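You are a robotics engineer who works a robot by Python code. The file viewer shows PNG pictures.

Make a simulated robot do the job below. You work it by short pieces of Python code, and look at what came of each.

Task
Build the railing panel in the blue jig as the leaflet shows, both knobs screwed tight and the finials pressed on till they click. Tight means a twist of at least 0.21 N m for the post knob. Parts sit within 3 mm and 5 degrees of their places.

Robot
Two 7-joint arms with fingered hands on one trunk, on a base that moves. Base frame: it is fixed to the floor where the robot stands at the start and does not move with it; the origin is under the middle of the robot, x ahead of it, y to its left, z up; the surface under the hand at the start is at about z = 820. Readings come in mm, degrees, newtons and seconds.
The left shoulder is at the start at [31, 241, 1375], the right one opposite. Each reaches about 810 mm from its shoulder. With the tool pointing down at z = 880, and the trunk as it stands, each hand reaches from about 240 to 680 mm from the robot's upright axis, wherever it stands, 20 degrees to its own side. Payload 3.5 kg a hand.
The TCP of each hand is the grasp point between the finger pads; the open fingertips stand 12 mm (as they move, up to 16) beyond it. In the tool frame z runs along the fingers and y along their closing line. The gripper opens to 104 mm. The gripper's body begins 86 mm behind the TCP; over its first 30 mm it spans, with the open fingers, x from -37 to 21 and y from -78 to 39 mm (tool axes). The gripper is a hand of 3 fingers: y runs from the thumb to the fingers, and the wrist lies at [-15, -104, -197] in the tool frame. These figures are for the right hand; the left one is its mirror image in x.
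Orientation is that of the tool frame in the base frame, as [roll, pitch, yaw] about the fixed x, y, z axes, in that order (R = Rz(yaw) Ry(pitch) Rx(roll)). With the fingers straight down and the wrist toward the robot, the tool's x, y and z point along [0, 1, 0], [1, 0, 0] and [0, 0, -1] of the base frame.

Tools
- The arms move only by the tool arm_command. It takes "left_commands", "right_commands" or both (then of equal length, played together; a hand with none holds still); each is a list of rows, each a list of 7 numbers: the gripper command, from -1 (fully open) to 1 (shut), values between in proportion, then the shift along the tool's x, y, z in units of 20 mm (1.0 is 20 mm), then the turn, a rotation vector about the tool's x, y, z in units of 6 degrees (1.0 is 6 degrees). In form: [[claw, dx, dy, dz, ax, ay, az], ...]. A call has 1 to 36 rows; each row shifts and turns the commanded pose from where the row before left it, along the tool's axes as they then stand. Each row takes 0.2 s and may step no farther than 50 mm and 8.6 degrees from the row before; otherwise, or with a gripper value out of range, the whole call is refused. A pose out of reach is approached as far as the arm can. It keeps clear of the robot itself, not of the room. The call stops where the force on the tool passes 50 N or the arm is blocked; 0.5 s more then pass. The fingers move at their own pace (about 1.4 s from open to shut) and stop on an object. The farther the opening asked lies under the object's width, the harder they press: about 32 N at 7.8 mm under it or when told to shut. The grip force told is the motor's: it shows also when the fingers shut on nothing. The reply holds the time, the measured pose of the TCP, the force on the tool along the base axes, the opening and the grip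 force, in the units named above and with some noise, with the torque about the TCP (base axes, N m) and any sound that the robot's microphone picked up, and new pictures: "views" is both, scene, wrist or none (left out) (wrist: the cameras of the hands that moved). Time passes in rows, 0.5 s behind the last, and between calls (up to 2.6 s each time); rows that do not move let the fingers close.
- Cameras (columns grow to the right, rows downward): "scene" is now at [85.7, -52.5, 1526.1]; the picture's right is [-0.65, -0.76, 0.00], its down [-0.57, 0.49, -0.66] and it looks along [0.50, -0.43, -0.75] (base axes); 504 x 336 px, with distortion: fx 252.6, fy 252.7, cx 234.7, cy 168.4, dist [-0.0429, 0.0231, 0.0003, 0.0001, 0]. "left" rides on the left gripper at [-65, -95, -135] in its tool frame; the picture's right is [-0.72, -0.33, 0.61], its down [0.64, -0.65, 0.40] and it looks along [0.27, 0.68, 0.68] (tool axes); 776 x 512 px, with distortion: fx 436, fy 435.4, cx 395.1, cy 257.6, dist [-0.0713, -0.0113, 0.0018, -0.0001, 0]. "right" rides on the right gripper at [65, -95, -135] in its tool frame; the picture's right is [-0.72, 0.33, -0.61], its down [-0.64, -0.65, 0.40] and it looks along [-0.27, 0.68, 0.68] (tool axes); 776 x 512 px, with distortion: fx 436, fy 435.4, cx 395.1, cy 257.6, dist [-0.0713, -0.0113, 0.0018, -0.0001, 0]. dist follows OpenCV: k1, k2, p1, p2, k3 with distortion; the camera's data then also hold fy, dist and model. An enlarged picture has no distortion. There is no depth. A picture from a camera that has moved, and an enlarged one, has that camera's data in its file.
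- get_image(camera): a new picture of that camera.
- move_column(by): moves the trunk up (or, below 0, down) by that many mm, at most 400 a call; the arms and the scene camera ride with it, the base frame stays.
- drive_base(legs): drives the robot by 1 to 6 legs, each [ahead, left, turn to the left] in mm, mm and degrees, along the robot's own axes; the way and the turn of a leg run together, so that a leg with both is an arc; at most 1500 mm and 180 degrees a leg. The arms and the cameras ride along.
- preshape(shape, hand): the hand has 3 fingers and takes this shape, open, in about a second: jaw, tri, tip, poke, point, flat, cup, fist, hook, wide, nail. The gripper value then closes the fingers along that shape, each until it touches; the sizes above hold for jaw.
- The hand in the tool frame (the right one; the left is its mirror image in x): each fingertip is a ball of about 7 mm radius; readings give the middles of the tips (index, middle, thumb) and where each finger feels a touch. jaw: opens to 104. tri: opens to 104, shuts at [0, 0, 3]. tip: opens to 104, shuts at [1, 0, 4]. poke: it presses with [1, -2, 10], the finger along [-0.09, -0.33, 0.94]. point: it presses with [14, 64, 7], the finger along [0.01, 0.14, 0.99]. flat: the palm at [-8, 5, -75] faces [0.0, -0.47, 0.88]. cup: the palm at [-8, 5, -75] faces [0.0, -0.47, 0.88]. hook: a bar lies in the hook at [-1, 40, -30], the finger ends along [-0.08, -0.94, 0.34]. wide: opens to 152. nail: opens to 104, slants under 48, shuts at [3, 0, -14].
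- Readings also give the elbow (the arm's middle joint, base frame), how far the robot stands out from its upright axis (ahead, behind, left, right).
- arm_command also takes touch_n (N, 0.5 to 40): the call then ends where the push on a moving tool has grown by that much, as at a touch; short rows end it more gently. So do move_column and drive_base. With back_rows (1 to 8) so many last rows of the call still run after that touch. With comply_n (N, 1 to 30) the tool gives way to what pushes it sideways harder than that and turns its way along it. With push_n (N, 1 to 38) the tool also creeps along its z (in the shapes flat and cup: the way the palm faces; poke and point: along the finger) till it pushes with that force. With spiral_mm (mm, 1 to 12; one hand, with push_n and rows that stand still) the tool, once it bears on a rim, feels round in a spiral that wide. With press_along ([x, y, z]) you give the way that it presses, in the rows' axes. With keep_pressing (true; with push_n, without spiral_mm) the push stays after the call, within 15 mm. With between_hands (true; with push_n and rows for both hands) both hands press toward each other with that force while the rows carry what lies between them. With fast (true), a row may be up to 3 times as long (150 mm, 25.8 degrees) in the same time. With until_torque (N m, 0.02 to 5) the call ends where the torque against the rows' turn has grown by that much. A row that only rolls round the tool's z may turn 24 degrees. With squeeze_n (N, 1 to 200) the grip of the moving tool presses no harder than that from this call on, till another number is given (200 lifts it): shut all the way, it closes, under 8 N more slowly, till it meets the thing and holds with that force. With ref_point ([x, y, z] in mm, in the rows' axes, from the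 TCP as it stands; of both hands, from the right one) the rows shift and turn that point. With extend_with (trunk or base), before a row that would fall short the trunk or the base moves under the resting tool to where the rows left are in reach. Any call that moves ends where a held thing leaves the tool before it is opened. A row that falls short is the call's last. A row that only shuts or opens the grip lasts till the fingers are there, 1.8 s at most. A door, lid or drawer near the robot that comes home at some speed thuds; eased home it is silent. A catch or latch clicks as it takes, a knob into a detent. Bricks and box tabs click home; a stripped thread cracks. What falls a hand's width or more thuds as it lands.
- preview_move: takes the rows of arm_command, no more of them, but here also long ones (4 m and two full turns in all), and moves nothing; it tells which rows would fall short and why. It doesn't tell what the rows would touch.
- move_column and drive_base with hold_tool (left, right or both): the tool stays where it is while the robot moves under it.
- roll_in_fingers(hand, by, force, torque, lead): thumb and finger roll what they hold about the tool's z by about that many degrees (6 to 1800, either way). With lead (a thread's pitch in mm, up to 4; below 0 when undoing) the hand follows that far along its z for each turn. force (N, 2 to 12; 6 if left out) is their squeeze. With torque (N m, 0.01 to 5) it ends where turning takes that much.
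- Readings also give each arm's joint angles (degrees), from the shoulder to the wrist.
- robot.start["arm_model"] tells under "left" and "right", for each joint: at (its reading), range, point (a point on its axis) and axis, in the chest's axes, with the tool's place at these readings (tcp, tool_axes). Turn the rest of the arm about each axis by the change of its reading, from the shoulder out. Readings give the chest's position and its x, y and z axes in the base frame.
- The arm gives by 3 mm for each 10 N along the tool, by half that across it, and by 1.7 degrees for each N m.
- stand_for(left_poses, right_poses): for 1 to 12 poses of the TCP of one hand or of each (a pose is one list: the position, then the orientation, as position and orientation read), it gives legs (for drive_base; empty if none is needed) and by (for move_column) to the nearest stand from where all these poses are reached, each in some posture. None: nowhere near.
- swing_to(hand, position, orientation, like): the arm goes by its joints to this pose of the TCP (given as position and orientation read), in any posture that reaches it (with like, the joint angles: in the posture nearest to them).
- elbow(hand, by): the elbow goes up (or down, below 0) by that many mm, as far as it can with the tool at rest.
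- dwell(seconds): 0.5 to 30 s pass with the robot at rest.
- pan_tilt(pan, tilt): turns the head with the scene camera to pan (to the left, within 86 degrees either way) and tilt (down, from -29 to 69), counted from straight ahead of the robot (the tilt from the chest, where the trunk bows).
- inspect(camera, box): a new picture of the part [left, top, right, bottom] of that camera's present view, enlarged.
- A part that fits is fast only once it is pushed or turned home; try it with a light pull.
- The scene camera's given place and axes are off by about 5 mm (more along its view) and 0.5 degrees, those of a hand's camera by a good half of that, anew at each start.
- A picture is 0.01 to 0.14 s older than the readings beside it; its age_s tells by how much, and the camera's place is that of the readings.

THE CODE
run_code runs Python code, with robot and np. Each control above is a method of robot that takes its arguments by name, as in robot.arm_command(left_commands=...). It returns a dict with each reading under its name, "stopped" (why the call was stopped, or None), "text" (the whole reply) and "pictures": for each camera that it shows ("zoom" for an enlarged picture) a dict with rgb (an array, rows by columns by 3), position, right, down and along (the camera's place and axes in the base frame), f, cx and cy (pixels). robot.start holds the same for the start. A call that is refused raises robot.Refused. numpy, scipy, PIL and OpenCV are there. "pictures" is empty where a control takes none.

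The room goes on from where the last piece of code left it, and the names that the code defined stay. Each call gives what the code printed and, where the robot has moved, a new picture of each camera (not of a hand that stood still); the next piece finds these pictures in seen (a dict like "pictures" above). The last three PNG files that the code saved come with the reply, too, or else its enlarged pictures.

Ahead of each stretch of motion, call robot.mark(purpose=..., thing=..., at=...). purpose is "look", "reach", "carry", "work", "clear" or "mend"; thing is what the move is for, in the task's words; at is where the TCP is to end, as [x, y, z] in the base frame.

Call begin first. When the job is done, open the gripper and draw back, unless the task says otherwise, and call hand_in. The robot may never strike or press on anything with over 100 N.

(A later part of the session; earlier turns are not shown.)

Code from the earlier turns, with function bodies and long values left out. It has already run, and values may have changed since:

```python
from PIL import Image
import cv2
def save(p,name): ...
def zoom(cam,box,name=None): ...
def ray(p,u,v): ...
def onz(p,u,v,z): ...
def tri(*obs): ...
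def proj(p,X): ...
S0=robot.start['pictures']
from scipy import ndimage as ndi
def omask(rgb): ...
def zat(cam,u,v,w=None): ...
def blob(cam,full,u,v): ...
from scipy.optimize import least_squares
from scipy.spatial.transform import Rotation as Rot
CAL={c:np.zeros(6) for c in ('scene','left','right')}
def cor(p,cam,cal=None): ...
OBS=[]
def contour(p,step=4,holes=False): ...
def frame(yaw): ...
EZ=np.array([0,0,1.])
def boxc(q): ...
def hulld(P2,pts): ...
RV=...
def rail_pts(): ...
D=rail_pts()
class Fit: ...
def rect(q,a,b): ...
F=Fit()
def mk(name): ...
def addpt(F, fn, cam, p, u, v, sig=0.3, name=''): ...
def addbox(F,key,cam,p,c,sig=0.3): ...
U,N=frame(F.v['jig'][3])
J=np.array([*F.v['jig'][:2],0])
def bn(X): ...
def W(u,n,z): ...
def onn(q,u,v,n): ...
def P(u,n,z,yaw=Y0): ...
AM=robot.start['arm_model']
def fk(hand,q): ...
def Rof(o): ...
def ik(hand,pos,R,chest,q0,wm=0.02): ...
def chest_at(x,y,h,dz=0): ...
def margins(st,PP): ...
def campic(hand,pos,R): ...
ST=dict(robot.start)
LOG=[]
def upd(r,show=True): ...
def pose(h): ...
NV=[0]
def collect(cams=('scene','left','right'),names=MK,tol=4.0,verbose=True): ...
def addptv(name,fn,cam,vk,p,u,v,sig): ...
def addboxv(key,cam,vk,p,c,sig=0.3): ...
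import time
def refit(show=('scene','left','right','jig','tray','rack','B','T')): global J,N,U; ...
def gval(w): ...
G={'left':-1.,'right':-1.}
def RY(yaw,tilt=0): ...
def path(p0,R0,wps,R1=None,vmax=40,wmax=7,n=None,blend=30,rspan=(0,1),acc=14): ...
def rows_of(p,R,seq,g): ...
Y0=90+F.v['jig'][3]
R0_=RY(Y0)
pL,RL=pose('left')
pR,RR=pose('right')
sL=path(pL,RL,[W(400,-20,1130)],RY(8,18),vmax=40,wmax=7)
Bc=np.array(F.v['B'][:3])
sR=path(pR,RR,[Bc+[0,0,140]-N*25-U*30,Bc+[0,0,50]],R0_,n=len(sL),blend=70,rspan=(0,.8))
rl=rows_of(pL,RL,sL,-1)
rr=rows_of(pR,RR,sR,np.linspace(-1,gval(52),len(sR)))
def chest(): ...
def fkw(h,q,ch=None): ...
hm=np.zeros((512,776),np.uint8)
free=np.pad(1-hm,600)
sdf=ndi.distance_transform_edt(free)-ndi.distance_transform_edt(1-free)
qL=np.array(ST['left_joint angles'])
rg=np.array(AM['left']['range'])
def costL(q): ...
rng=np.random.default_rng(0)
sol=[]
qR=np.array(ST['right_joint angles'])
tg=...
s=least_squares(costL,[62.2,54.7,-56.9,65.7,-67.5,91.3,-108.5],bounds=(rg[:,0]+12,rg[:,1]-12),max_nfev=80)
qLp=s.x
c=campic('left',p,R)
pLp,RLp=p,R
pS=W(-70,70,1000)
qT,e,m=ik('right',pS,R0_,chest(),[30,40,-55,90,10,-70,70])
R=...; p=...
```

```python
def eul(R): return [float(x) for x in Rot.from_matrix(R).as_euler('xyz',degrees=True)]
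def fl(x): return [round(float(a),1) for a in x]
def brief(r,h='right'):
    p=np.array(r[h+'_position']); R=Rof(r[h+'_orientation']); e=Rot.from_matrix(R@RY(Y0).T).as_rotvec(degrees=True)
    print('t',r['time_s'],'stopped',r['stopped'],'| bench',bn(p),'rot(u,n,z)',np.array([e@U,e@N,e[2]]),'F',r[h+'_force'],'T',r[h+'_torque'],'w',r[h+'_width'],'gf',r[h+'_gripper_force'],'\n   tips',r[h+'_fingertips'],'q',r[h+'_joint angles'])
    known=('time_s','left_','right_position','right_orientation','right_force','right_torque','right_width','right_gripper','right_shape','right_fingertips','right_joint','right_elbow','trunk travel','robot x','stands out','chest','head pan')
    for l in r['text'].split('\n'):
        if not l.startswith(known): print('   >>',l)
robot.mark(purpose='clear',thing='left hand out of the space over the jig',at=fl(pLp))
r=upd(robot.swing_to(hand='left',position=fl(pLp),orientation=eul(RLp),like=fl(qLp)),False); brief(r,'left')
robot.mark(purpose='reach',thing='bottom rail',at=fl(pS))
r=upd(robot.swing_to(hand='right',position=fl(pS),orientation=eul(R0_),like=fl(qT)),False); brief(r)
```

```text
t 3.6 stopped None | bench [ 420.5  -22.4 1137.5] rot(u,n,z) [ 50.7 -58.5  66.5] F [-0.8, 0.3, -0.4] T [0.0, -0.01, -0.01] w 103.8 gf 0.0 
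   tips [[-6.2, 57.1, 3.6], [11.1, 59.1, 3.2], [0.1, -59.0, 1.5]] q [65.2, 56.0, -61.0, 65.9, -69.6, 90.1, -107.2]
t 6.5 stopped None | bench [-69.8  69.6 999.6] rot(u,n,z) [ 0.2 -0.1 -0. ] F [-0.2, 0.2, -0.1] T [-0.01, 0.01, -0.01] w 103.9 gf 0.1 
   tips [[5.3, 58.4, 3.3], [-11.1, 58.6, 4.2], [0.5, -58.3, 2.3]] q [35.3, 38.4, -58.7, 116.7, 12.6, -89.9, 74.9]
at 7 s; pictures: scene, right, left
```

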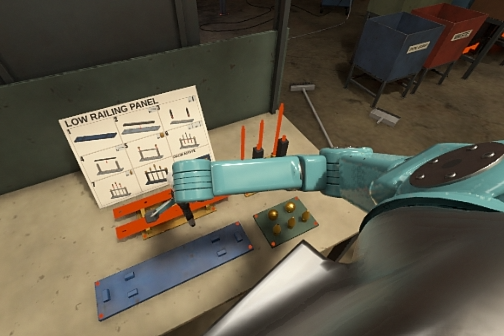

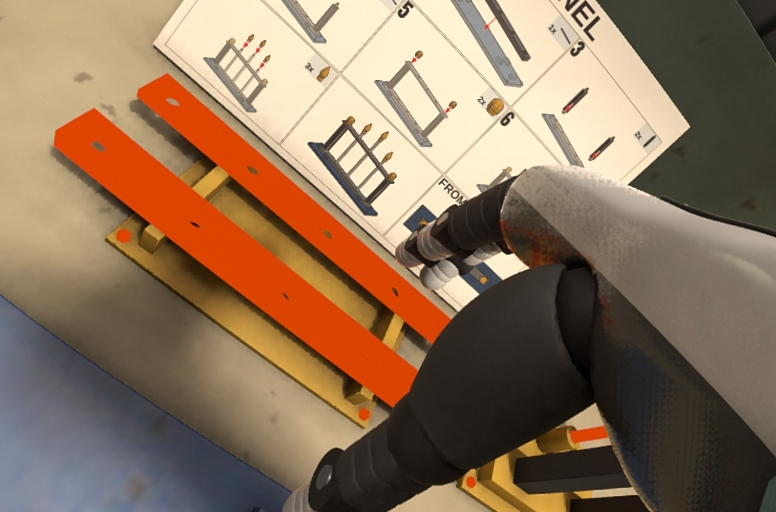

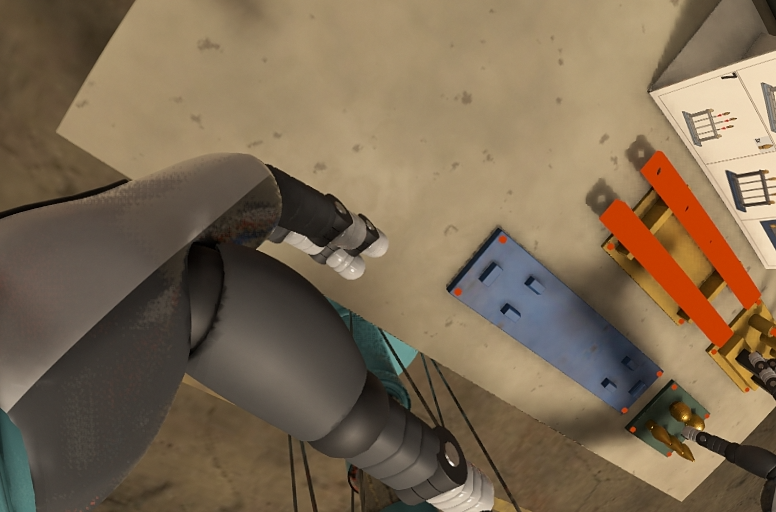

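```python
collect(tol=9)
vr='v%d'%NV[0]; vl='v%d'%(NV[0]-1)
for cam,vk,box in [('right',vr,[40,60,230,190]),('right',vr,[200,180,420,400]),('left',vl,[590,140,720,226]),('left',vl,[660,270,776,356])]:
    p=zoom(cam,box)
    for c in contour(p):
        if len(c)<100: continue
        e=[np.abs(hulld(proj(cor(p,cam),boxc(F.v[k])),c)) for k in 'BT']; i=int(np.argmin([x.mean() for x in e]))
        print(cam,'BT'[i],round(e[i].mean(),1),round(e[i].max(),1))
        if cam=='right' and box[0]==40 or cam=='left' and box[0]==590: addboxv('BT'[i],cam,vk,p,c)
refit()
```

```text
[('scene', 'jigFL', np.float64(0.0), np.float64(0.96)), ('scene', 'jigNL', np.float64(0.1), np.float64(1.0)), ('scene', 'jigNR', np.float64(0.2), np.float64(0.99)), ('scene', 'stNL', np.float64(0.2), np.float64(1.06)), ('scene', 'stNR', np.float64(0.2), np.float64(1.04)), ('scene', 'trayNL', np.float64(0.2), np.float64(1.03)), ('scene', 'trayNR', np.float64(0.1), np.float64(1.0)), ('left', 'jigFL', np.float64(3.5), np.float64(1.05)), ('left', 'jigNL', np.float64(3.3), np.float64(1.07)), ('left', 'jigFR', np.float64(5.3), np.float64(1.17)), ('left', 'jigNR', np.float64(5.0), np.float64(1.2)), ('left', 'stNL', np.float64(4.0), np.float64(1.13)), ('left', 'stNR', np.float64(5.1), np.float64(1.1)), ('left', 'rackNL', np.float64(5.3), np.float64(1.21)), ('left', 'trayFL', np.float64(5.4), np.float64(1.18)), ('left', 'trayNL', np.float64(5.0), np.float64(1.22)), ('left', 'trayFR', np.float64(6.4), np.float64(1.19)), ('left', 'trayNR', np.float64(5.8), np.float64(1.23)), ('right', 'stNL', np.float64(1.0), np.float64(1.07)), ('right', 'stNR', np.float64(0.7), np.float64(1.09)), ('right', 'rackNL', np.float64(0.8), np.float64(1.14))]
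right B 4.5 6.0
right T 3.5 4.8
right T 2.9 34.1
right B 4.3 51.3
left T 10.3 16.1
left T 15.5 52.3
left B 8.2 20.2
scene [3.92, -0.84, -6.72, 0.4, -0.32, 0.16] +- [1.52, 1.3, 1.95, 0.08, 0.11, 0.09]
left [-0.32, 1.98, -2.37, 0.05, -0.07, -0.19] +- [1.24, 1.31, 1.39, 0.06, 0.07, 0.11]
right [3.12, -2.46, 2.11, 0.09, -0.1, 0.28] +- [0.95, 0.9, 1.84, 0.1, 0.1, 0.09]
jig [431.41, -167.09, 836.59, -14.99, 207.12, 42.05] +- [1.12, 1.2, 1.24, 0.1, 0.15, 0.06]
tray [331.17, -502.86, 832.58, -14.98, 77.06, 52.01] +- [1.26, 1.27, 1.26, 0.11, 0.13, 0.07]
rack [518.53, -576.52, 832.8, -15.03, 84.73, 57.02] +- [5.26, 18.98, 1.25, 0.12, 19.62, 0.13]
B [565.37, -254.79, 869.22, -14.98, 360.0, 31.99, 15.99] +- [1.13, 1.16, 1.27, 0.11, 0.1, 0.05, 0.05]
T [638.83, -274.42, 861.23, -14.98, 360.0, 31.98, 7.98] +- [1.14, 1.15, 1.27, 0.11, 0.1, 0.05, 0.05]
views {'v0right': [-0.3, 0.3, -0.0, -0.2, -0.4, -0.5], 'v4': [0.0, -0.0, 0.0, 0.0, 0.0, 0.0], 'v5': [-0.1, 0.0, -0.1, -0.0, -0.2, -0.1], 'v6': [0.0, -0.1, -0.0, 0.1, 0.0, 0.3]}
bad [] t 43
at 7 s; pictures: 134_zoom.png, 135_zoom.png, 136_zoom.png
```

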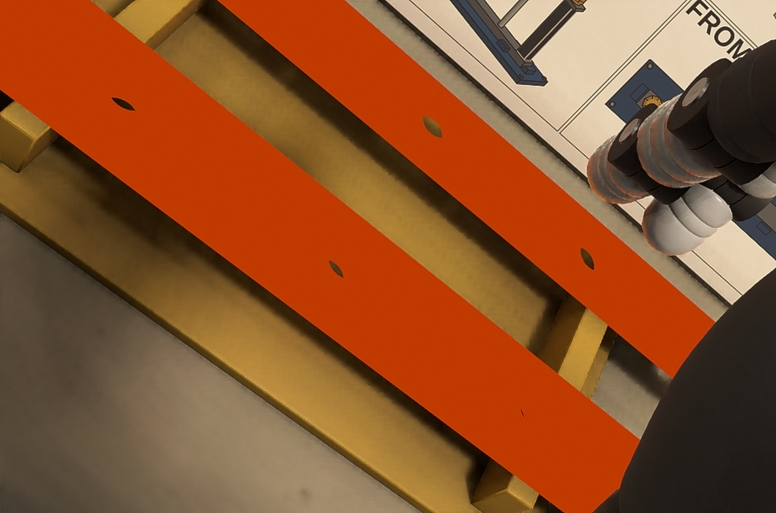

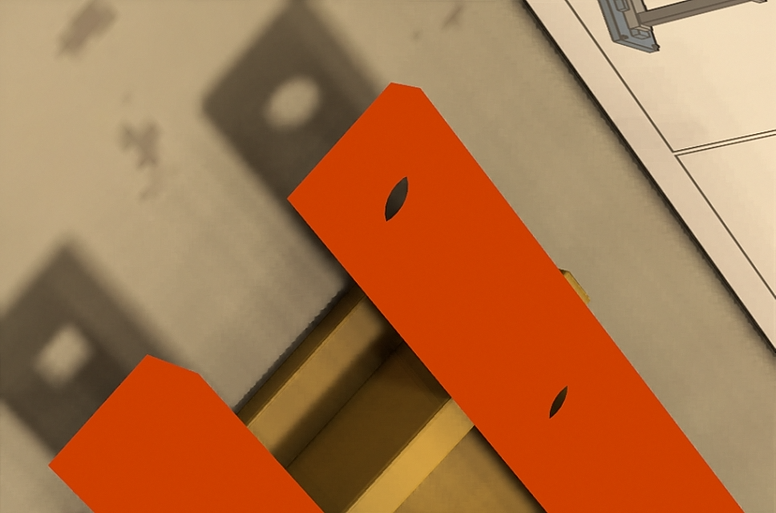

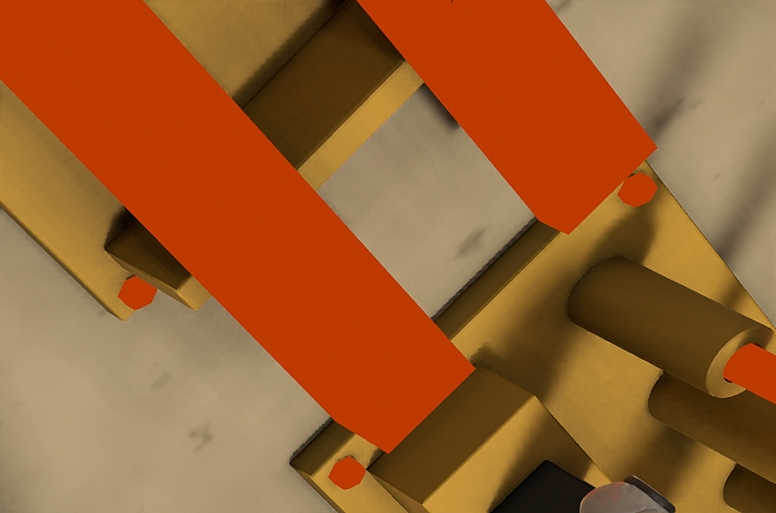

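```python
Y0=90+F.v['jig'][3]; R0_=RY(Y0)
CMD={'right':(np.array(pS),RY(74.93))}
def go(wps,R1=None,g=None,h='right',start=None,tail=0,show=True,prev=True,**kw):
    pk={k:kw.pop(k) for k in list(kw) if k in('vmax','wmax','n','blend','rspan','acc')}
    p,R=start or pose(h)
    seq=path(p,R,wps,R1,**pk); seq+= [seq[-1]]*tail
    g=G[h] if g is None else g
    gs=g(len(seq)) if callable(g) else g
    rows=rows_of(p,R,seq,gs)
    if prev:
        t=robot.preview_move(**{h+'_commands':rows})['text']
        if 'short' in t: print(t); raise RuntimeError('preview')
    r=upd(robot.arm_command(**{h+'_commands':rows},**kw),False); G[h]=rows[-1][0]; CMD[h]=seq[-1]
    if show: print('rows',len(rows),'goal',bn(seq[-1][0])); brief(r,h)
    return r
Bc=np.array(F.v['B'][:3]); pg=Bc+U*1
robot.mark(purpose='reach',thing='bottom rail',at=fl(pg))
r=go([pg+[0,0,60],pg+[0,0,22]],R0_,g=gval(50),blend=50)
```

```text
rows 6 goal [-49.1 152.1 891.2]
t 8.2 stopped None | bench [-49.4 153.3 893. ] rot(u,n,z) [-0.1  0.1  0.2] F [-0.1, 0.2, 0.3] T [0.02, -0.01, 0.02] w 49.5 gf 0.0 
   tips [[6.3, 32.2, 4.1], [-10.8, 32.4, 4.2], [0.5, -32.9, 3.0]] q [38.6, 26.6, -62.7, 79.4, 9.5, -64.0, 71.4]
   >> right joints allow a turn about the tool's z of: [70.0, -50.0]
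at 8 s; pictures: scene, right
```

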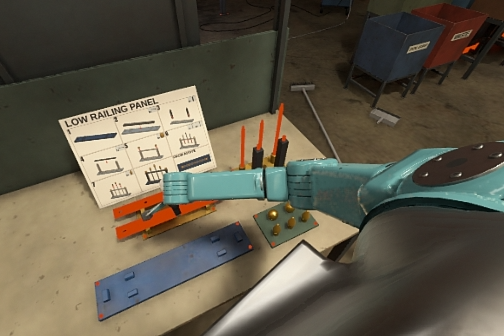

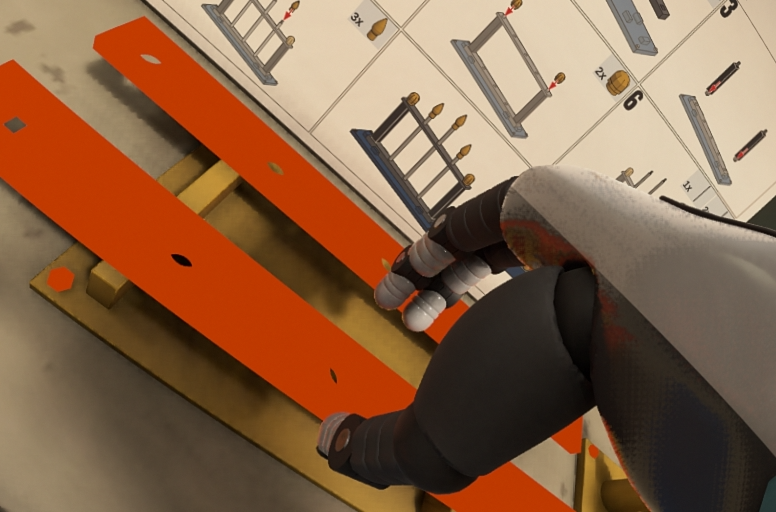

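```python
def overlay(cam,box,name,boxes=(),pts=(),balls=(),lines=(),gain=1.0):
    z=zoom(cam,box); q=cor(z,cam); im=np.clip(z['rgb']*gain,0,255).astype(np.uint8).copy()
    S=16
    def I(x): return tuple(int(round(a*S)) for a in x)
    for b in boxes:
        c=proj(q,b)
        for i in range(8):
            for j in range(i):
                if bin(i^j).count('1')==1: cv2.line(im,I(c[i]),I(c[j]),(0,255,255),1,cv2.LINE_AA,4)
    for l in lines:
        c=proj(q,l)
        for i in range(len(c)-1): cv2.line(im,I(c[i]),I(c[i+1]),(0,255,0),1,cv2.LINE_AA,4)
    for X in pts: cv2.circle(im,I(proj(q,X)[0]),2*S,(0,255,0),-1,cv2.LINE_AA,4)
    for X,rr in balls:
        d=X-q['position']; a=np.cross(d,EZ);a/=np.linalg.norm(a); b=np.cross(d,a); b/=np.linalg.norm(b)
        c=proj(q,[X+rr*(a*np.cos(t)+b*np.sin(t)) for t in np.linspace(0,2*np.pi,33)])
        for i in range(32): cv2.line(im,I(c[i]),I(c[i+1]),(0,255,0),1,cv2.LINE_AA,4)
    Image.fromarray(im).save(name); return z
def tips(h='right'):
    p,R=pose(h); return [p+R@np.array(t) for t in ST[h+'_fingertips']]
def circ(c,r): return [np.array(c)+r*np.array([np.cos(t),np.sin(t),0]) for t in np.linspace(0,2*np.pi,25)]
bs=[boxc(F.v['B']),boxc(F.v['T'])]
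overlay('right',[270,240,490,470],'a.png',bs,balls=[(t,7) for t in tips()],lines=[circ(Bc,6.5),circ(Bc-[0,0,16],6.5)])
overlay('right',[0,0,300,320],'b.png',bs,pts=[mk('stNL')(F.v)],lines=[circ(Bc+U*80,6.5),circ(Bc+U*80-[0,0,16],6.5)])
overlay('left',[630,220,776,330],'c.png',bs,balls=[(t,7) for t in tips()]);
```

```text
at 8 s; pictures: a.png, b.png, c.png
```

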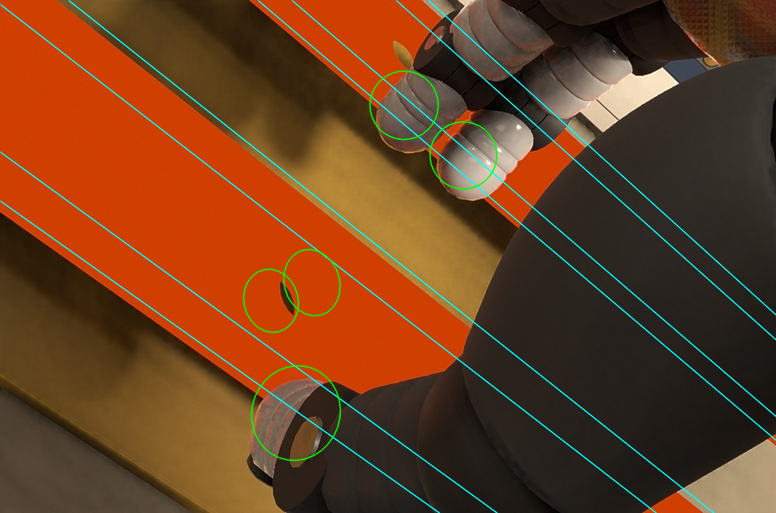

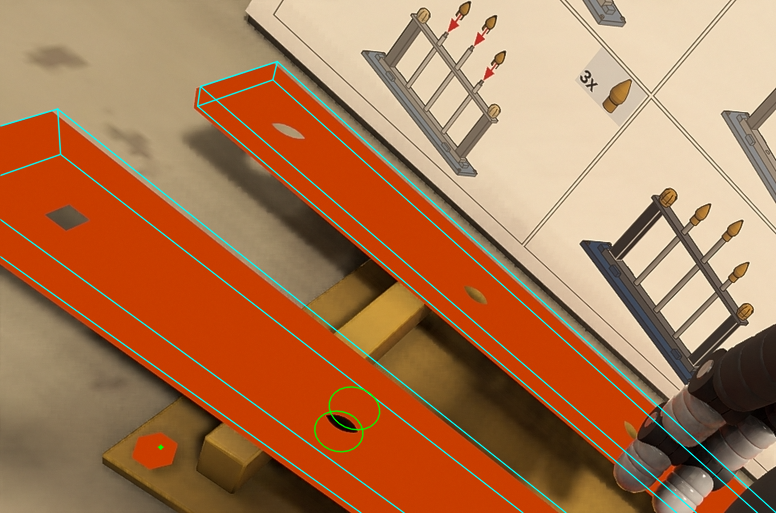

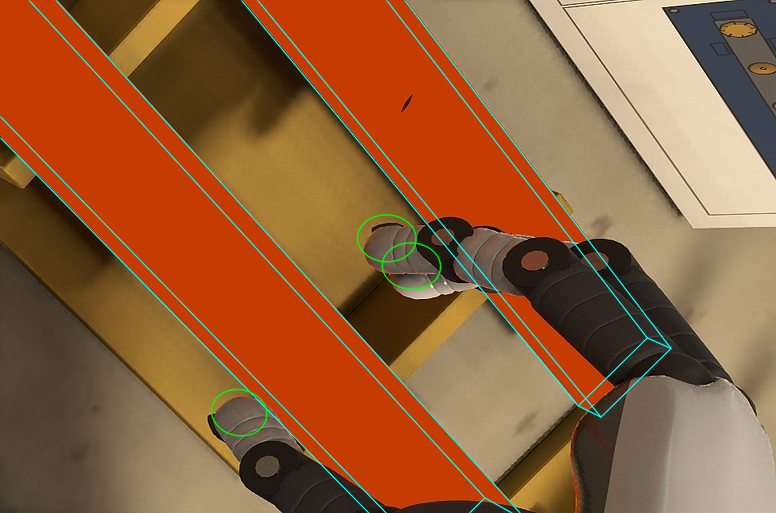

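```python
rr_=robot.get_image(camera='right'); print(rr_['text']); print(rr_.keys()); p=rr_['pictures']['right']; print(p['position'],p['age_s'],seen['right']['position'],seen['right']['age_s'],campic('right',*pose('right'))['position'])
print(LOG[-1]['pictures'].keys())
def tcp_from_cam(h,p):
    p0=S0[h]; R0=Rof(robot.start[h+'_orientation']); t0=np.array(robot.start[h+'_position'])
    A0=np.stack([p0['right'],p0['down'],p0['along']],1); A=np.stack([p['right'],p['down'],p['along']],1)
    T=A@A0.T; return p['position']-T@(p0['position']-t0),T@R0
print(bn(tcp_from_cam('right',p)[0]))
R0=Rof(robot.start['right_orientation']); print(R0.T@(S0['right']['position']-robot.start['right_position']))
```

```text
taken
dict_keys(['stopped', 'text', 'taken', 'pictures'])
[ 491.1 -167.1 1027.3] 0.04 [ 491.1 -167.1 1027.3] 0.04 [ 491.5 -165.6 1028.5]
dict_keys([])
[-51.2 153.3 892. ]
[  67.   -95.2 -135.5]
at 8 s; pictures: none, as the robot has not moved
```

```python
class Tr(dict):
    def __getitem__(s,k): s.used.add(k); return dict.__getitem__(s,k)
def solve2(s,verbose=False,iters=12):
    ks=list(s.v); idx=dict(zip(ks,np.cumsum([0]+[len(s.v[k]) for k in ks]))); nv=sum(len(s.v[k]) for k in ks)
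    for it in range(iters):
        H=np.zeros((nv,nv)); g=np.zeros(nv)
        for n,t in s.terms:
            V=Tr(s.v); V.used=set(); r=np.ravel(t(V)); cols=[];Js=[]; done={}
            for k in V.used:
                for i in range(len(s.v[k])):
                    V2=dict(s.v); x=s.v[k].copy(); x[i]+=1e-3; V2[k]=x
                    Js.append((np.ravel(t(V2))-r)/1e-3); cols.append(idx[k]+i)
            Jm=np.array(Js).T; w=1/np.sqrt(1+(r/1.5)**2)
            H[np.ix_(cols,cols)]+=Jm.T@(Jm*w[:,None]); g[cols]+=Jm.T@(r*w)
        for k,(m,sd) in s.pri.items():
            i=idx[k]+np.arange(len(m)); H[i,i]+=1/sd**2; g[i]+=(s.v[k]-m)/sd**2
        H+=np.eye(nv)*1e-6; dx=-np.linalg.solve(H,g)
        for k in ks: s.v[k]=s.v[k]+dx[idx[k]:idx[k]+len(s.v[k])]
        if np.abs(dx).max()<0.03: break
    sd=np.sqrt(np.diag(np.linalg.inv(H))); s.sd={k:sd[idx[k]:idx[k]+len(s.v[k])] for k in ks}
Fit.solve=solve2
def live(h='right'):
    p=robot.get_image(camera=h)['pictures'][h]; return tcp_from_cam(h,p)
def tips(h='right'):
    p,R=live(h); return [p+R@np.array(t) for t in ST[h+'_fingertips']]
NV[0]+=1; vk='v%d'%NV[0]; F.var(vk,np.zeros(6),[.4,.4,.4,.05,.05,.05])
def addrails(cam,vk,boxes,keys='BT',tol=3.5):
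    for box in boxes:
        p=zoom(cam,box); q=cor(p,cam)
        for c in contour(p):
            if len(c)<40: continue
            for k in keys:
                d=(boxc(F.v[k]).mean(0)-q['position'])@q['along']; e=hulld(proj(q,boxc(F.v[k])),c)*d/p['f']
                ok=np.abs(e)<tol
                if ok.mean()>0.8: addboxv(k,cam,vk,p,c[ok]); print(cam,k,len(c),np.round(e[ok].mean(),2),np.round(e[ok].std(),2))
addrails('right',vk,[[0,0,270,190],[150,180,380,340]])
z=zat('right',60,279); m=omask(z['rgb']); lab,n=ndi.label(m); uv=proj(cor(z,'right'),mk('stNL')(F.v))[0]
yy,xx=np.nonzero(lab==lab[int(uv[1]),int(uv[0])]); addptv('stNL',mk('stNL'),'right',vk,z,xx.mean(),yy.mean(),0.2)
refit()
bs=[boxc(F.v['B']),boxc(F.v['T'])];Bc=np.array(F.v['B'][:3])
overlay('right',[270,240,490,470],'a.png',bs,balls=[(t,7) for t in tips()],lines=[circ(Bc,6.5),circ(Bc-[0,0,16],6.5)])
overlay('left',[650,240,776,330],'c.png',bs,balls=[(t,7) for t in tips()]); print(bn(live()[0]))
```

```text
right B 158 -0.72 1.49
right T 224 0.18 1.36
right T 170 0.55 1.25
right B 215 -0.62 1.45
scene [3.57, -1.21, -6.9, 0.36, -0.32, 0.1] +- [1.27, 1.11, 1.57, 0.07, 0.09, 0.07]
left [-0.86, 2.33, -2.34, 0.04, -0.05, -0.22] +- [1.05, 1.04, 1.12, 0.05, 0.06, 0.09]
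right [3.43, -3.09, 2.13, 0.05, -0.17, 0.23] +- [0.71, 0.66, 1.46, 0.08, 0.07, 0.06]
jig [431.17, -166.76, 836.74, -14.94, 207.11, 42.04] +- [0.9, 0.96, 0.99, 0.08, 0.14, 0.06]
tray [331.18, -502.65, 832.72, -14.93, 77.08, 52.01] +- [0.98, 1.0, 1.02, 0.09, 0.12, 0.07]
rack [518.55, -576.11, 832.88, -14.98, 84.75, 56.96] +- [5.17, 18.96, 1.02, 0.1, 19.6, 0.11]
B [565.16, -254.38, 869.31, -14.93, 359.99, 31.99, 15.99] +- [0.9, 0.94, 1.03, 0.08, 0.1, 0.04, 0.05]
T [638.69, -273.98, 861.16, -14.93, 359.99, 31.98, 7.98] +- [0.91, 0.95, 1.03, 0.09, 0.1, 0.04, 0.05]
views {'v4': [-0.0, -0.0, 0.0, 0.0, -0.0, 0.0], 'v5': [-0.1, 0.0, -0.1, 0.0, -0.2, -0.2], 'v6': [-0.1, 0.0, -0.1, -0.1, -0.1, 0.2], 'v7': [0.3, -0.5, 0.4, 0.2, 0.2, 0.1]}
bad [('T_right_v7', 4.2)] t 1
[-51.6 153.6 892. ]
at 8 s; pictures: a.png, c.png
```

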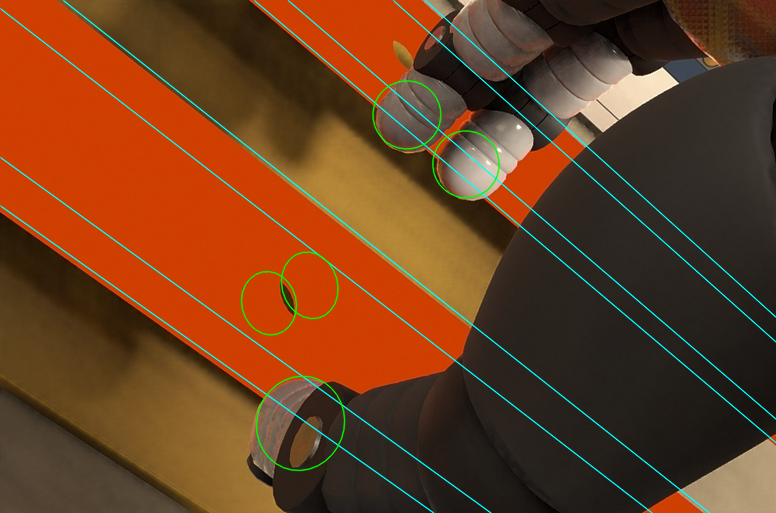

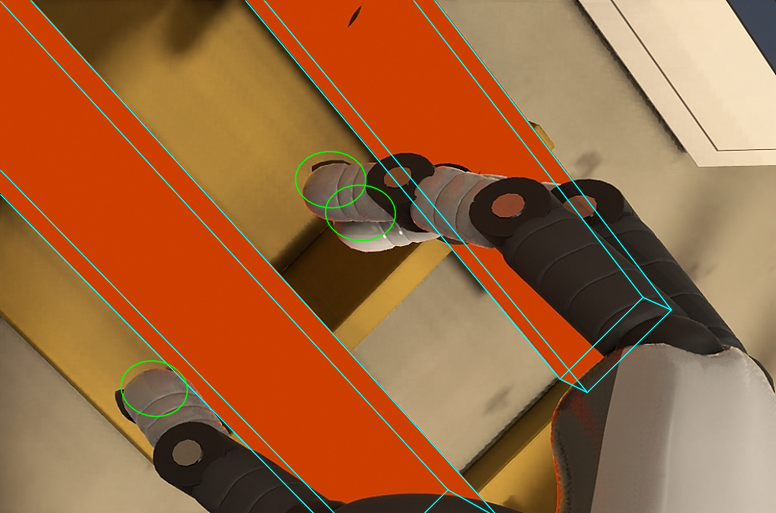

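```python
Y0=90+F.v['jig'][3]; R0_=RY(Y0)
def shut(g=1.0,h='right',**kw):
    r=upd(robot.arm_command(**{h+'_commands':[[g,0,0,0,0,0,0]]},**kw),False); G[h]=g; brief(r,h); return r
pg=Bc+U*1.5+[0,0,-2]
robot.mark(purpose='reach',thing='bottom rail',at=fl(pg))
r=go([pg],R0_,start=live(),vmax=12,acc=8)
r=shut(1.0)
print(bn(live()[0]))
```

```text
rows 4 goal [-48.6 152.1 867.3]
t 9.4 stopped None | bench [-47.3 151.3 866.8] rot(u,n,z) [-0.1  0.2 -0.4] F [-0.2, 0.8, 0.1] T [0.01, 0.0, -0.01] w 49.6 gf 0.0 
   tips [[6.3, 32.2, 4.1], [-10.8, 32.4, 4.2], [0.5, -32.9, 3.0]] q [37.4, 23.9, -63.0, 74.0, 7.1, -60.6, 72.7]
   >> right joints allow a turn about the tool's z of: [70.0, -50.0]
t 11.6 stopped None | bench [-47.2 151.  866.3] rot(u,n,z) [-0.2  0.2 -0.3] F [-0.1, 0.5, -0.2] T [0.04, 0.0, 0.09] w 26.8 gf 32.2 
   tips [[4.3, 22.2, 3.4], [-10.8, 23.3, 4.3], [0.1, -17.4, 2.0]] q [37.3, 23.9, -63.0, 74.0, 7.0, -60.5, 72.7]
   >> right_mean force: [0.36, -0.11, -0.02]
   >> right_touch: [[4.9, 19.4, 3.2], [-11.8, 19.2, 4.4], [0.1, -13.1, 1.9]]
   >> right joints allow a turn about the tool's z of: [70.0, -50.0]
[-48.5 151.3 867.9]
at 12 s; pictures: scene, right
```

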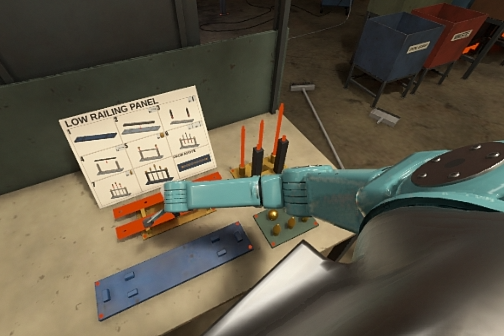

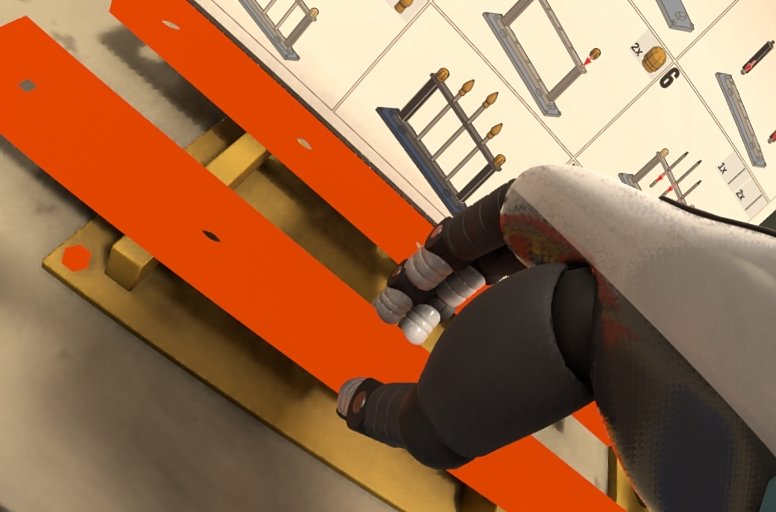

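```python
p,R=pose('right'); pt=W(2.5,-3,869)
robot.mark(purpose='carry',thing='bottom rail',at=fl(W(2.5,-3,850)))
r=go([p+[0,0,35],pt+[0,0,32],pt],R0_,vmax=28,acc=9,blend=25,tail=2,views='both')
for h in('right','left'):
    if h in r['pictures']: print(h,bn(tcp_from_cam(h,r['pictures'][h])[0]),bn(pose(h)[0]),r['pictures'][h]['age_s'])
    print(h,bn(live(h)[0]),bn(pose(h)[0]))
```

```text
rows 13 goal [  2.5  -3.  869. ]
t 13.6 stopped stopped in row 8 (right hand): the held thing left the tool; the commanded pose is now the measured one | bench [-13.9  53.3 908.7] rot(u,n,z) [-0.5  0.3 -0.3] F [-0.1, -0.1, 0.4] T [0.0, 0.0, -0.02] w 10.3 gf 31.9 
   tips [[3.3, 10.4, 1.9], [-11.4, 8.0, -0.2], [-1.2, 4.8, -3.9]] q [30.9, 25.8, -65.5, 99.3, 0.1, -81.0, 80.2]
   >> right joints allow a turn about the tool's z of: [90.0, -80.0]
   >> stopped in row 8 (right hand): the held thing left the tool; the commanded pose is now the measured one
right [-12.9  53.9 908.5] [-13.9  53.3 908.7] 0.016
right [-12.   51.6 908.7] [-13.9  53.3 908.7]
left [ 417.4  -23.1 1136.1] [ 420.5  -20.4 1137.3]
at 14 s; pictures: scene, right
```

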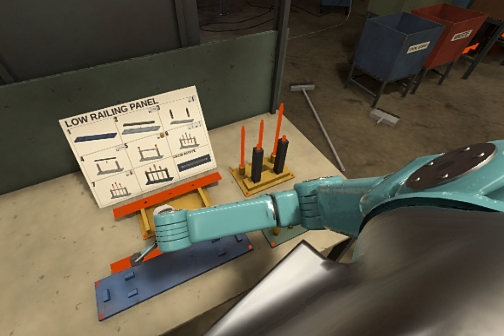

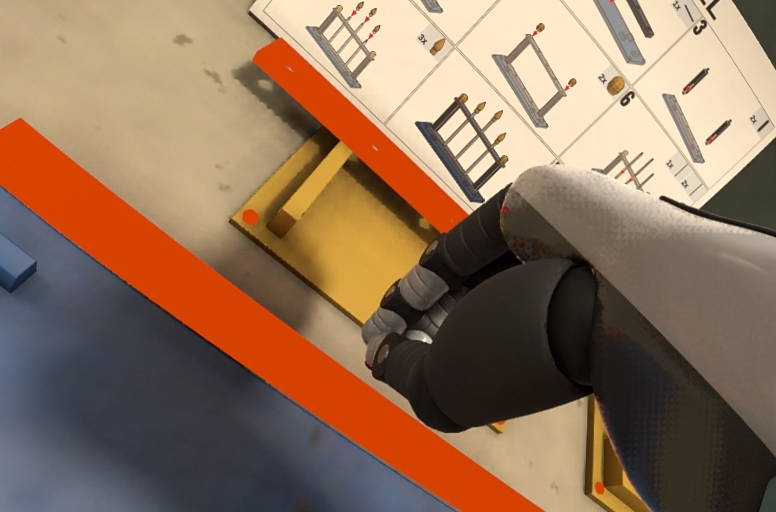

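```python
print(r['text'])
za=zoom('left',[470,170,776,420],'a.png'); zb=zoom('scene',[90,215,220,310],'b.png'); zc=zoom('right',[0,80,330,330],'c.png')
```

```text
time_s: 13.6
left_position: [519.9, 244.8, 1137.3]
left_orientation: [-108.0, 9.7, 159.7]
left_force: [-0.1, -0.4, -0.2]
left_torque: [0.01, 0.02, -0.02]
left_width: 103.8
left_gripper_force: 0.1
left_shape: jaw
left_fingertips: [[-6.2, 57.1, 3.6], [11.1, 59.1, 3.2], [0.1, -59.0, 1.5]]
left_joint angles: [63.8, 55.2, -58.4, 65.5, -71.3, 91.2, -107.1]
left_elbow: [251.5, 403.8, 1299.0]
right_position: [479.1, -193.9, 908.7]
right_orientation: [179.5, -0.3, 74.8]
right_force: [-0.1, -0.1, 0.4]
right_torque: [0.0, 0.0, -0.02]
right_width: 10.3
right_gripper_force: 31.9
right_shape: jaw
right_fingertips: [[3.3, 10.4, 1.9], [-11.4, 8.0, -0.2], [-1.2, 4.8, -3.9]]
right_joint angles: [30.9, 25.8, -65.5, 99.3, 0.1, -81.0, 80.2]
right_elbow: [225.1, -417.8, 1131.2]
right joints allow a turn about the tool's z of: [90.0, -80.0]
trunk travel left (down, up): [-470.0, 284.0]
robot x, y, heading: [47.6, -69.4, 0.0]
stands out: [568.0, 240.0, 547.0, 419.0]
chest position: [58.5, -69.6, 1375.7]
chest axes: [[0.9995, 0.001, -0.0324], [-0.0009, 1.0, 0.0004], [0.0324, -0.0004, 0.9995]]
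head pan, tilt: [-40.8, 48.9]
stopped in row 8 (right hand): the held thing left the tool; the commanded pose is now the measured one
at 14 s; pictures: a.png, b.png, c.png
```

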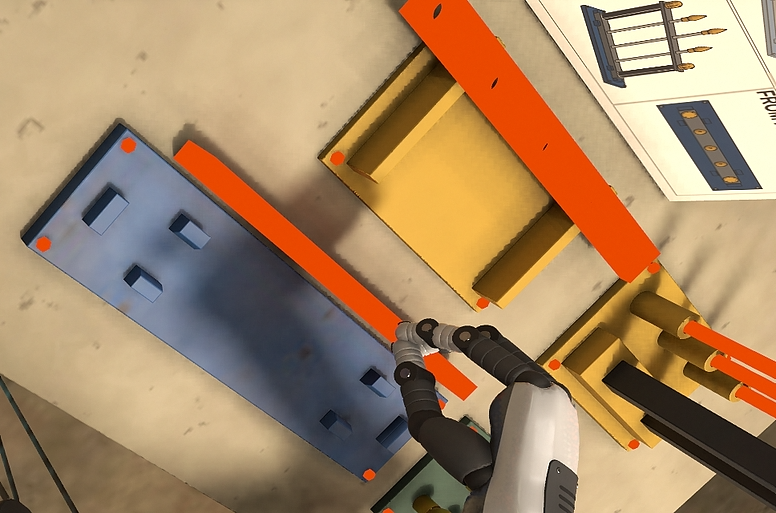

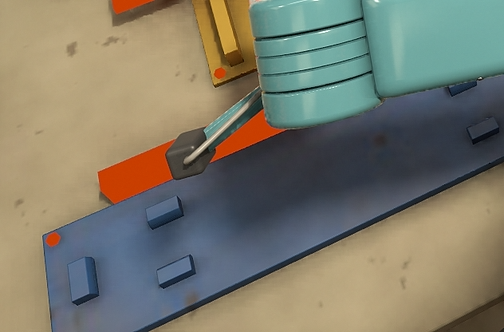

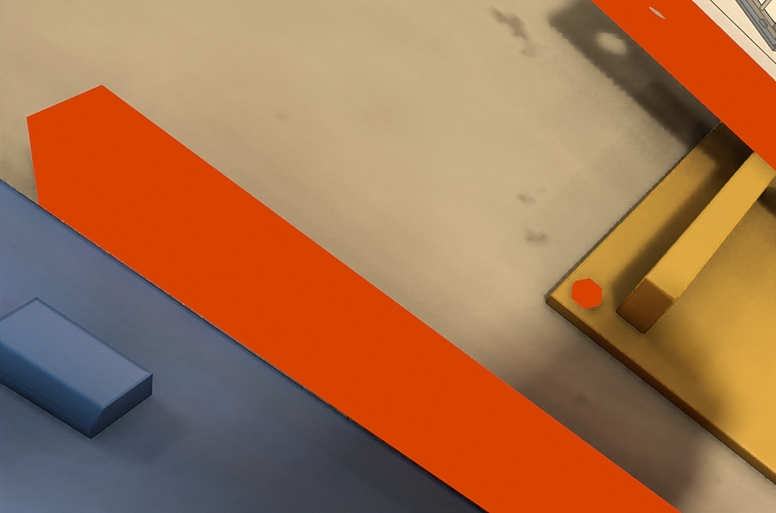

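```python
def box6(q,dims):
    R=Rot.from_euler('z',F.v['jig'][3],degrees=True).as_matrix()@Rot.from_euler('yxz',q[3:6],degrees=True).as_matrix()
    # local x=n, y=u, z=up ; q[3]=roll about u, q[4]=pitch about n, q[5]=yaw ; q[:3] bench centre
    c=W(*q[:3]); L,Wd,T=dims
    return np.array([c+R@np.array([b*Wd/2,a*L/2,-(k-.5)*T]) for a in(-1,1) for b in(-1,1) for k in(0,1)])
def fitbox(views,q0,dims,tol=(8,3,1.5),fix=(),prior=(30,30,30,30,10,10)):
    q=np.array(q0,float); data=[]
    for cam,p in views:
        cs=[c for c in contour(p) if len(c)>30]
        if cs: data.append((cor(p,cam),np.concatenate(cs)))
    def res(q,sel=None):
        X=box6(q,dims); out=[]
        for i,(c,pts) in enumerate(data):
            d=(X.mean(0)-c['position'])@c['along']; out.append(hulld(proj(c,X),pts if sel is None else pts[sel[i]])*d/c['f'])
        return out
    for t in tol:
        sel=[np.abs(e)<t for e in res(q)]
        q=least_squares(lambda x:np.r_[np.concatenate(res(x,sel))/1.0,(x-q0)/np.array(prior)],q,loss='cauchy',f_scale=t/4).x
    print('box',np.round(q,2).tolist(),[(int(s.sum()),len(s),round(float(np.sqrt(np.mean(e**2))),2)) for s,e in zip(sel,res(q,sel)) if s.sum()])
    return q
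zd=zoom('left',[520,215,640,300]); ze=zoom('left',[600,295,720,380])
qB=fitbox([('left',za),('left',zd),('left',ze),('scene',zb),('right',zc),('right',zoom('right',[250,300,570,512]))],[-10,62,841,90,0,0],(360,32,16),tol=(15,8,3,1.5))
overlay('left',[520,215,700,380],'a.png',[box6(qB,(360,32,16))]); overlay('right',[0,80,600,512],'b.png',[box6(qB,(360,32,16))])
# hole shapes from the start pictures
for key,th in (('B',16),('T',8)):
  for cam,p in RV:
    qc=cor(p,cam,{cam:F.v[cam]+F.v['v0'+cam]}); c0=np.array(F.v[key][:3])
    for c in contour(p,step=1,holes=True):
        if len(c)<25: continue
        X=bn(onz(qc,*c.mean(0),c0[2]-th/2))-bn(c0)
        if abs(X[1])<8: print(key,cam,len(c),np.round(X[:2],2).tolist())
```

```text
box [-10.72, 64.51, 831.72, 91.34, -0.0, 0.27] [(108, 346, 0.44), (202, 222, 0.39), (162, 229, 0.37), (1, 91, 0.49), (297, 362, 0.27), (296, 300, 0.23)]
B left 159 [160.02, -0.13]
B left 121 [79.99, -0.18]
B left 88 [159.94, -0.03]
B left 67 [80.0, -0.07]
B left 74 [-0.02, -0.06]
B right 34 [160.05, 0.02]
B right 130 [-159.95, 0.1]
B right 32 [-159.8, 0.06]
B scene 52 [160.09, 0.09]
B scene 35 [-160.06, 0.13]
T left 109 [160.15, 0.01]
T left 116 [79.91, -0.08]
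T left 62 [160.11, 0.07]
T left 67 [79.89, 0.12]
T left 73 [-0.05, 0.02]
T left 82 [-80.1, -0.07]
T right 75 [79.97, 0.01]
T right 79 [160.07, 0.07]
T right 104 [-160.15, 0.16]
T right 28 [-159.73, 0.11]
T right 25 [-79.74, 0.07]
T right 25 [0.31, 0.12]
T right 25 [80.25, 0.14]
T right 26 [160.37, 0.12]
T scene 45 [160.06, 0.18]
T scene 38 [80.13, 0.2]
T scene 36 [0.21, 0.27]
T scene 37 [-0.06, 0.2]
T scene 36 [-79.93, 0.08]
T scene 38 [-160.06, 0.11]
at 14 s; pictures: a.png, b.png
```

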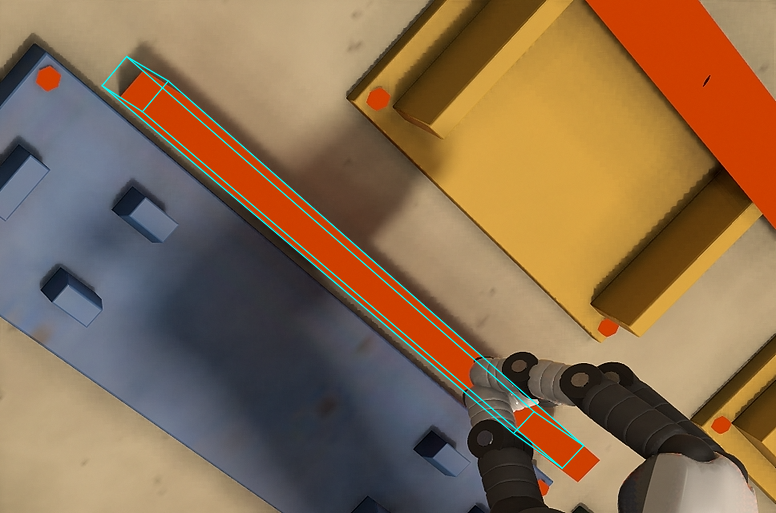

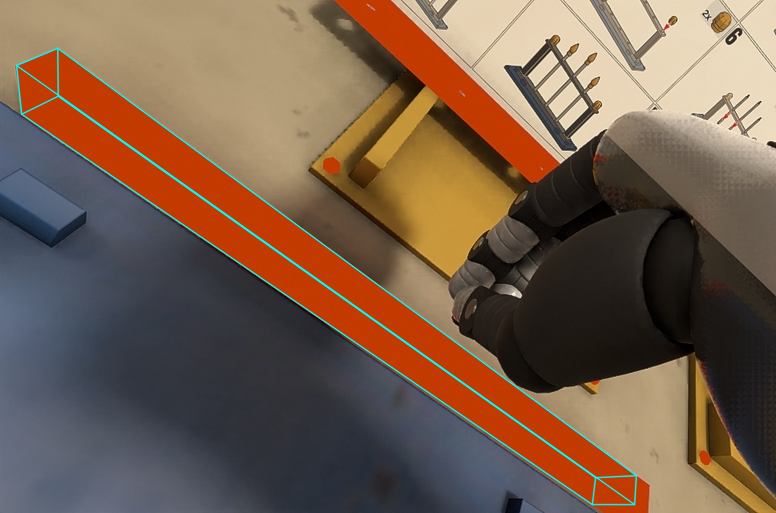

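```python
def contour2(p):
    # drop outline points whose outer neighbour is blue (jig in front)
    out=[]; im=cv2.GaussianBlur(p['rgb'].astype(np.float32),(0,0),1)
    blue=ndi.binary_dilation((im[...,2]>im[...,0]+3),iterations=6)
    for c in contour(p):
        i=np.clip(np.round(c).astype(int),0,[im.shape[1]-1,im.shape[0]-1]); out.append(c[~blue[i[:,1],i[:,0]]])
    return out
_c=contour
def fitbox2(*a,**k):
    global contour
    def c2(p,**kw):
        global contour
        contour=_c
        try: return contour2(p)
        finally: contour=c2
    contour=c2
    try: return fitbox(*a,**k)
    finally: contour=_c
vw=[('left',za),('left',zd),('left',ze),('scene',zb),('right',zc),('right',zoom('right',[250,300,570,512]))]
qB=fitbox2(vw,[-17,60,841,90,0,0],(360,32,16),tol=(6,3,1.5))
overlay('left',[520,215,700,380],'a.png',[box6(qB,(360,32,16))]); overlay('right',[0,80,600,512],'b.png',[box6(qB,(360,32,16))])
overlay('scene',[90,225,174,281],'c.png',[box6(qB,(360,32,16))]);
```

```text
box [-10.84, 64.55, 831.92, 90.85, 0.05, 0.27] [(109, 346, 0.4), (203, 222, 0.34), (162, 229, 0.3), (1, 35, 0.39), (184, 249, 0.18), (293, 297, 0.34)]
at 14 s; pictures: a.png, b.png, c.png
```

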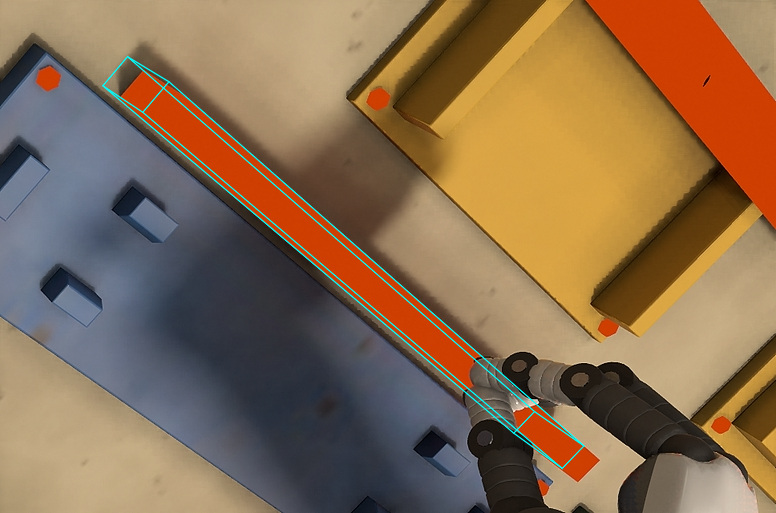

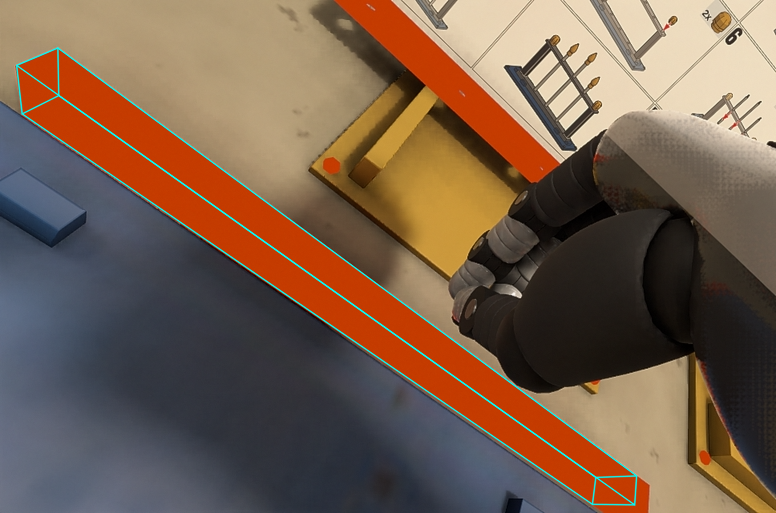

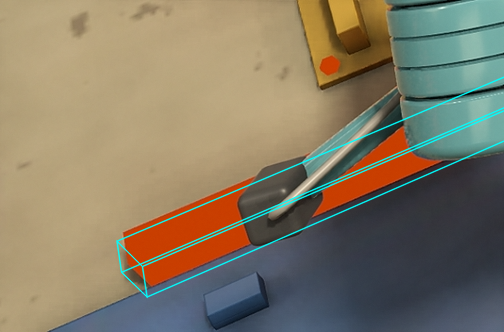

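```python
def tric(*o):
    X,e=tri(*[(cor(p,c),u,v) for c,p,u,v in o]); return bn(X),e
print(tric(('right',zc,102,86),('scene',zb,99,171),('left',za,207,150)))
print(tric(('right',zc,102,86),('scene',zb,99,171)))
for z_ in (841,857): print(z_,[bn(onz(cor(za,'left'),*uv,z_)) for uv in [(174,159),(190,141),(207,150),(477,386),(464,401)]],[bn(onz(cor(zc,'right'),*uv,z_)) for uv in [(27,118),(102,86)]])
best=[]
for roll in (60,75,90,105,120):
    qB=fitbox2(vw,[-15,60,841,roll,0,0],(360,32,16),tol=(4,2,1.5),prior=(30,30,.2,30,10,10))
```

```text
(array([166.3,  72. , 849.4]), [2.0, 2.8, 0.9])
(array([159.8,  64.2, 864.1]), [1.4, 1.4])
841 [array([175.8,  54.2, 841. ]), array([175.6,  69.4, 841. ]), array([160.6,  72.3, 841. ]), array([-218.9,   74.6,  841. ]), array([-220.9,   58.1,  841. ])] [array([172.8,  58.7, 841. ]), array([172.8,  75.6, 841. ])]
857 [array([188.1,  53.3, 857. ]), array([187.9,  68. , 857. ]), array([173.4,  70.7, 857. ]), array([-192.3,   72.9,  857. ]), array([-194.3,   57.1,  857. ])] [array([163.5,  51. , 857. ]), array([163.5,  66.6, 857. ])]
box [-15.76, 58.33, 840.27, 53.47, -0.13, 0.27] [(54, 346, 0.35), (116, 222, 0.38), (81, 229, 0.28), (2, 35, 0.57), (10, 249, 0.82), (126, 297, 0.03)]
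box [-15.6, 63.38, 839.99, 76.6, 0.06, 0.3] [(58, 346, 0.44), (126, 222, 0.41), (93, 229, 0.4), (6, 35, 0.87), (169, 249, 0.32), (171, 297, 0.06)]
box [-10.83, 64.54, 831.93, 90.85, 0.04, 0.27] [(108, 346, 0.37), (201, 222, 0.31), (163, 229, 0.32), (1, 35, 0.39), (184, 249, 0.18), (294, 297, 0.35)]
box [-10.83, 64.54, 831.93, 90.85, 0.04, 0.27] [(108, 346, 0.37), (201, 222, 0.31), (163, 229, 0.32), (1, 35, 0.39), (184, 249, 0.18), (294, 297, 0.35)]
box [-14.97, 57.7, 838.4, 120.6, -0.01, 0.27] [(51, 346, 0.36), (105, 222, 0.26), (98, 229, 0.35), (5, 35, 0.83), (156, 249, 0.29), (171, 297, 0.1)]
at 14 s; pictures: none, as the robot has not moved
```

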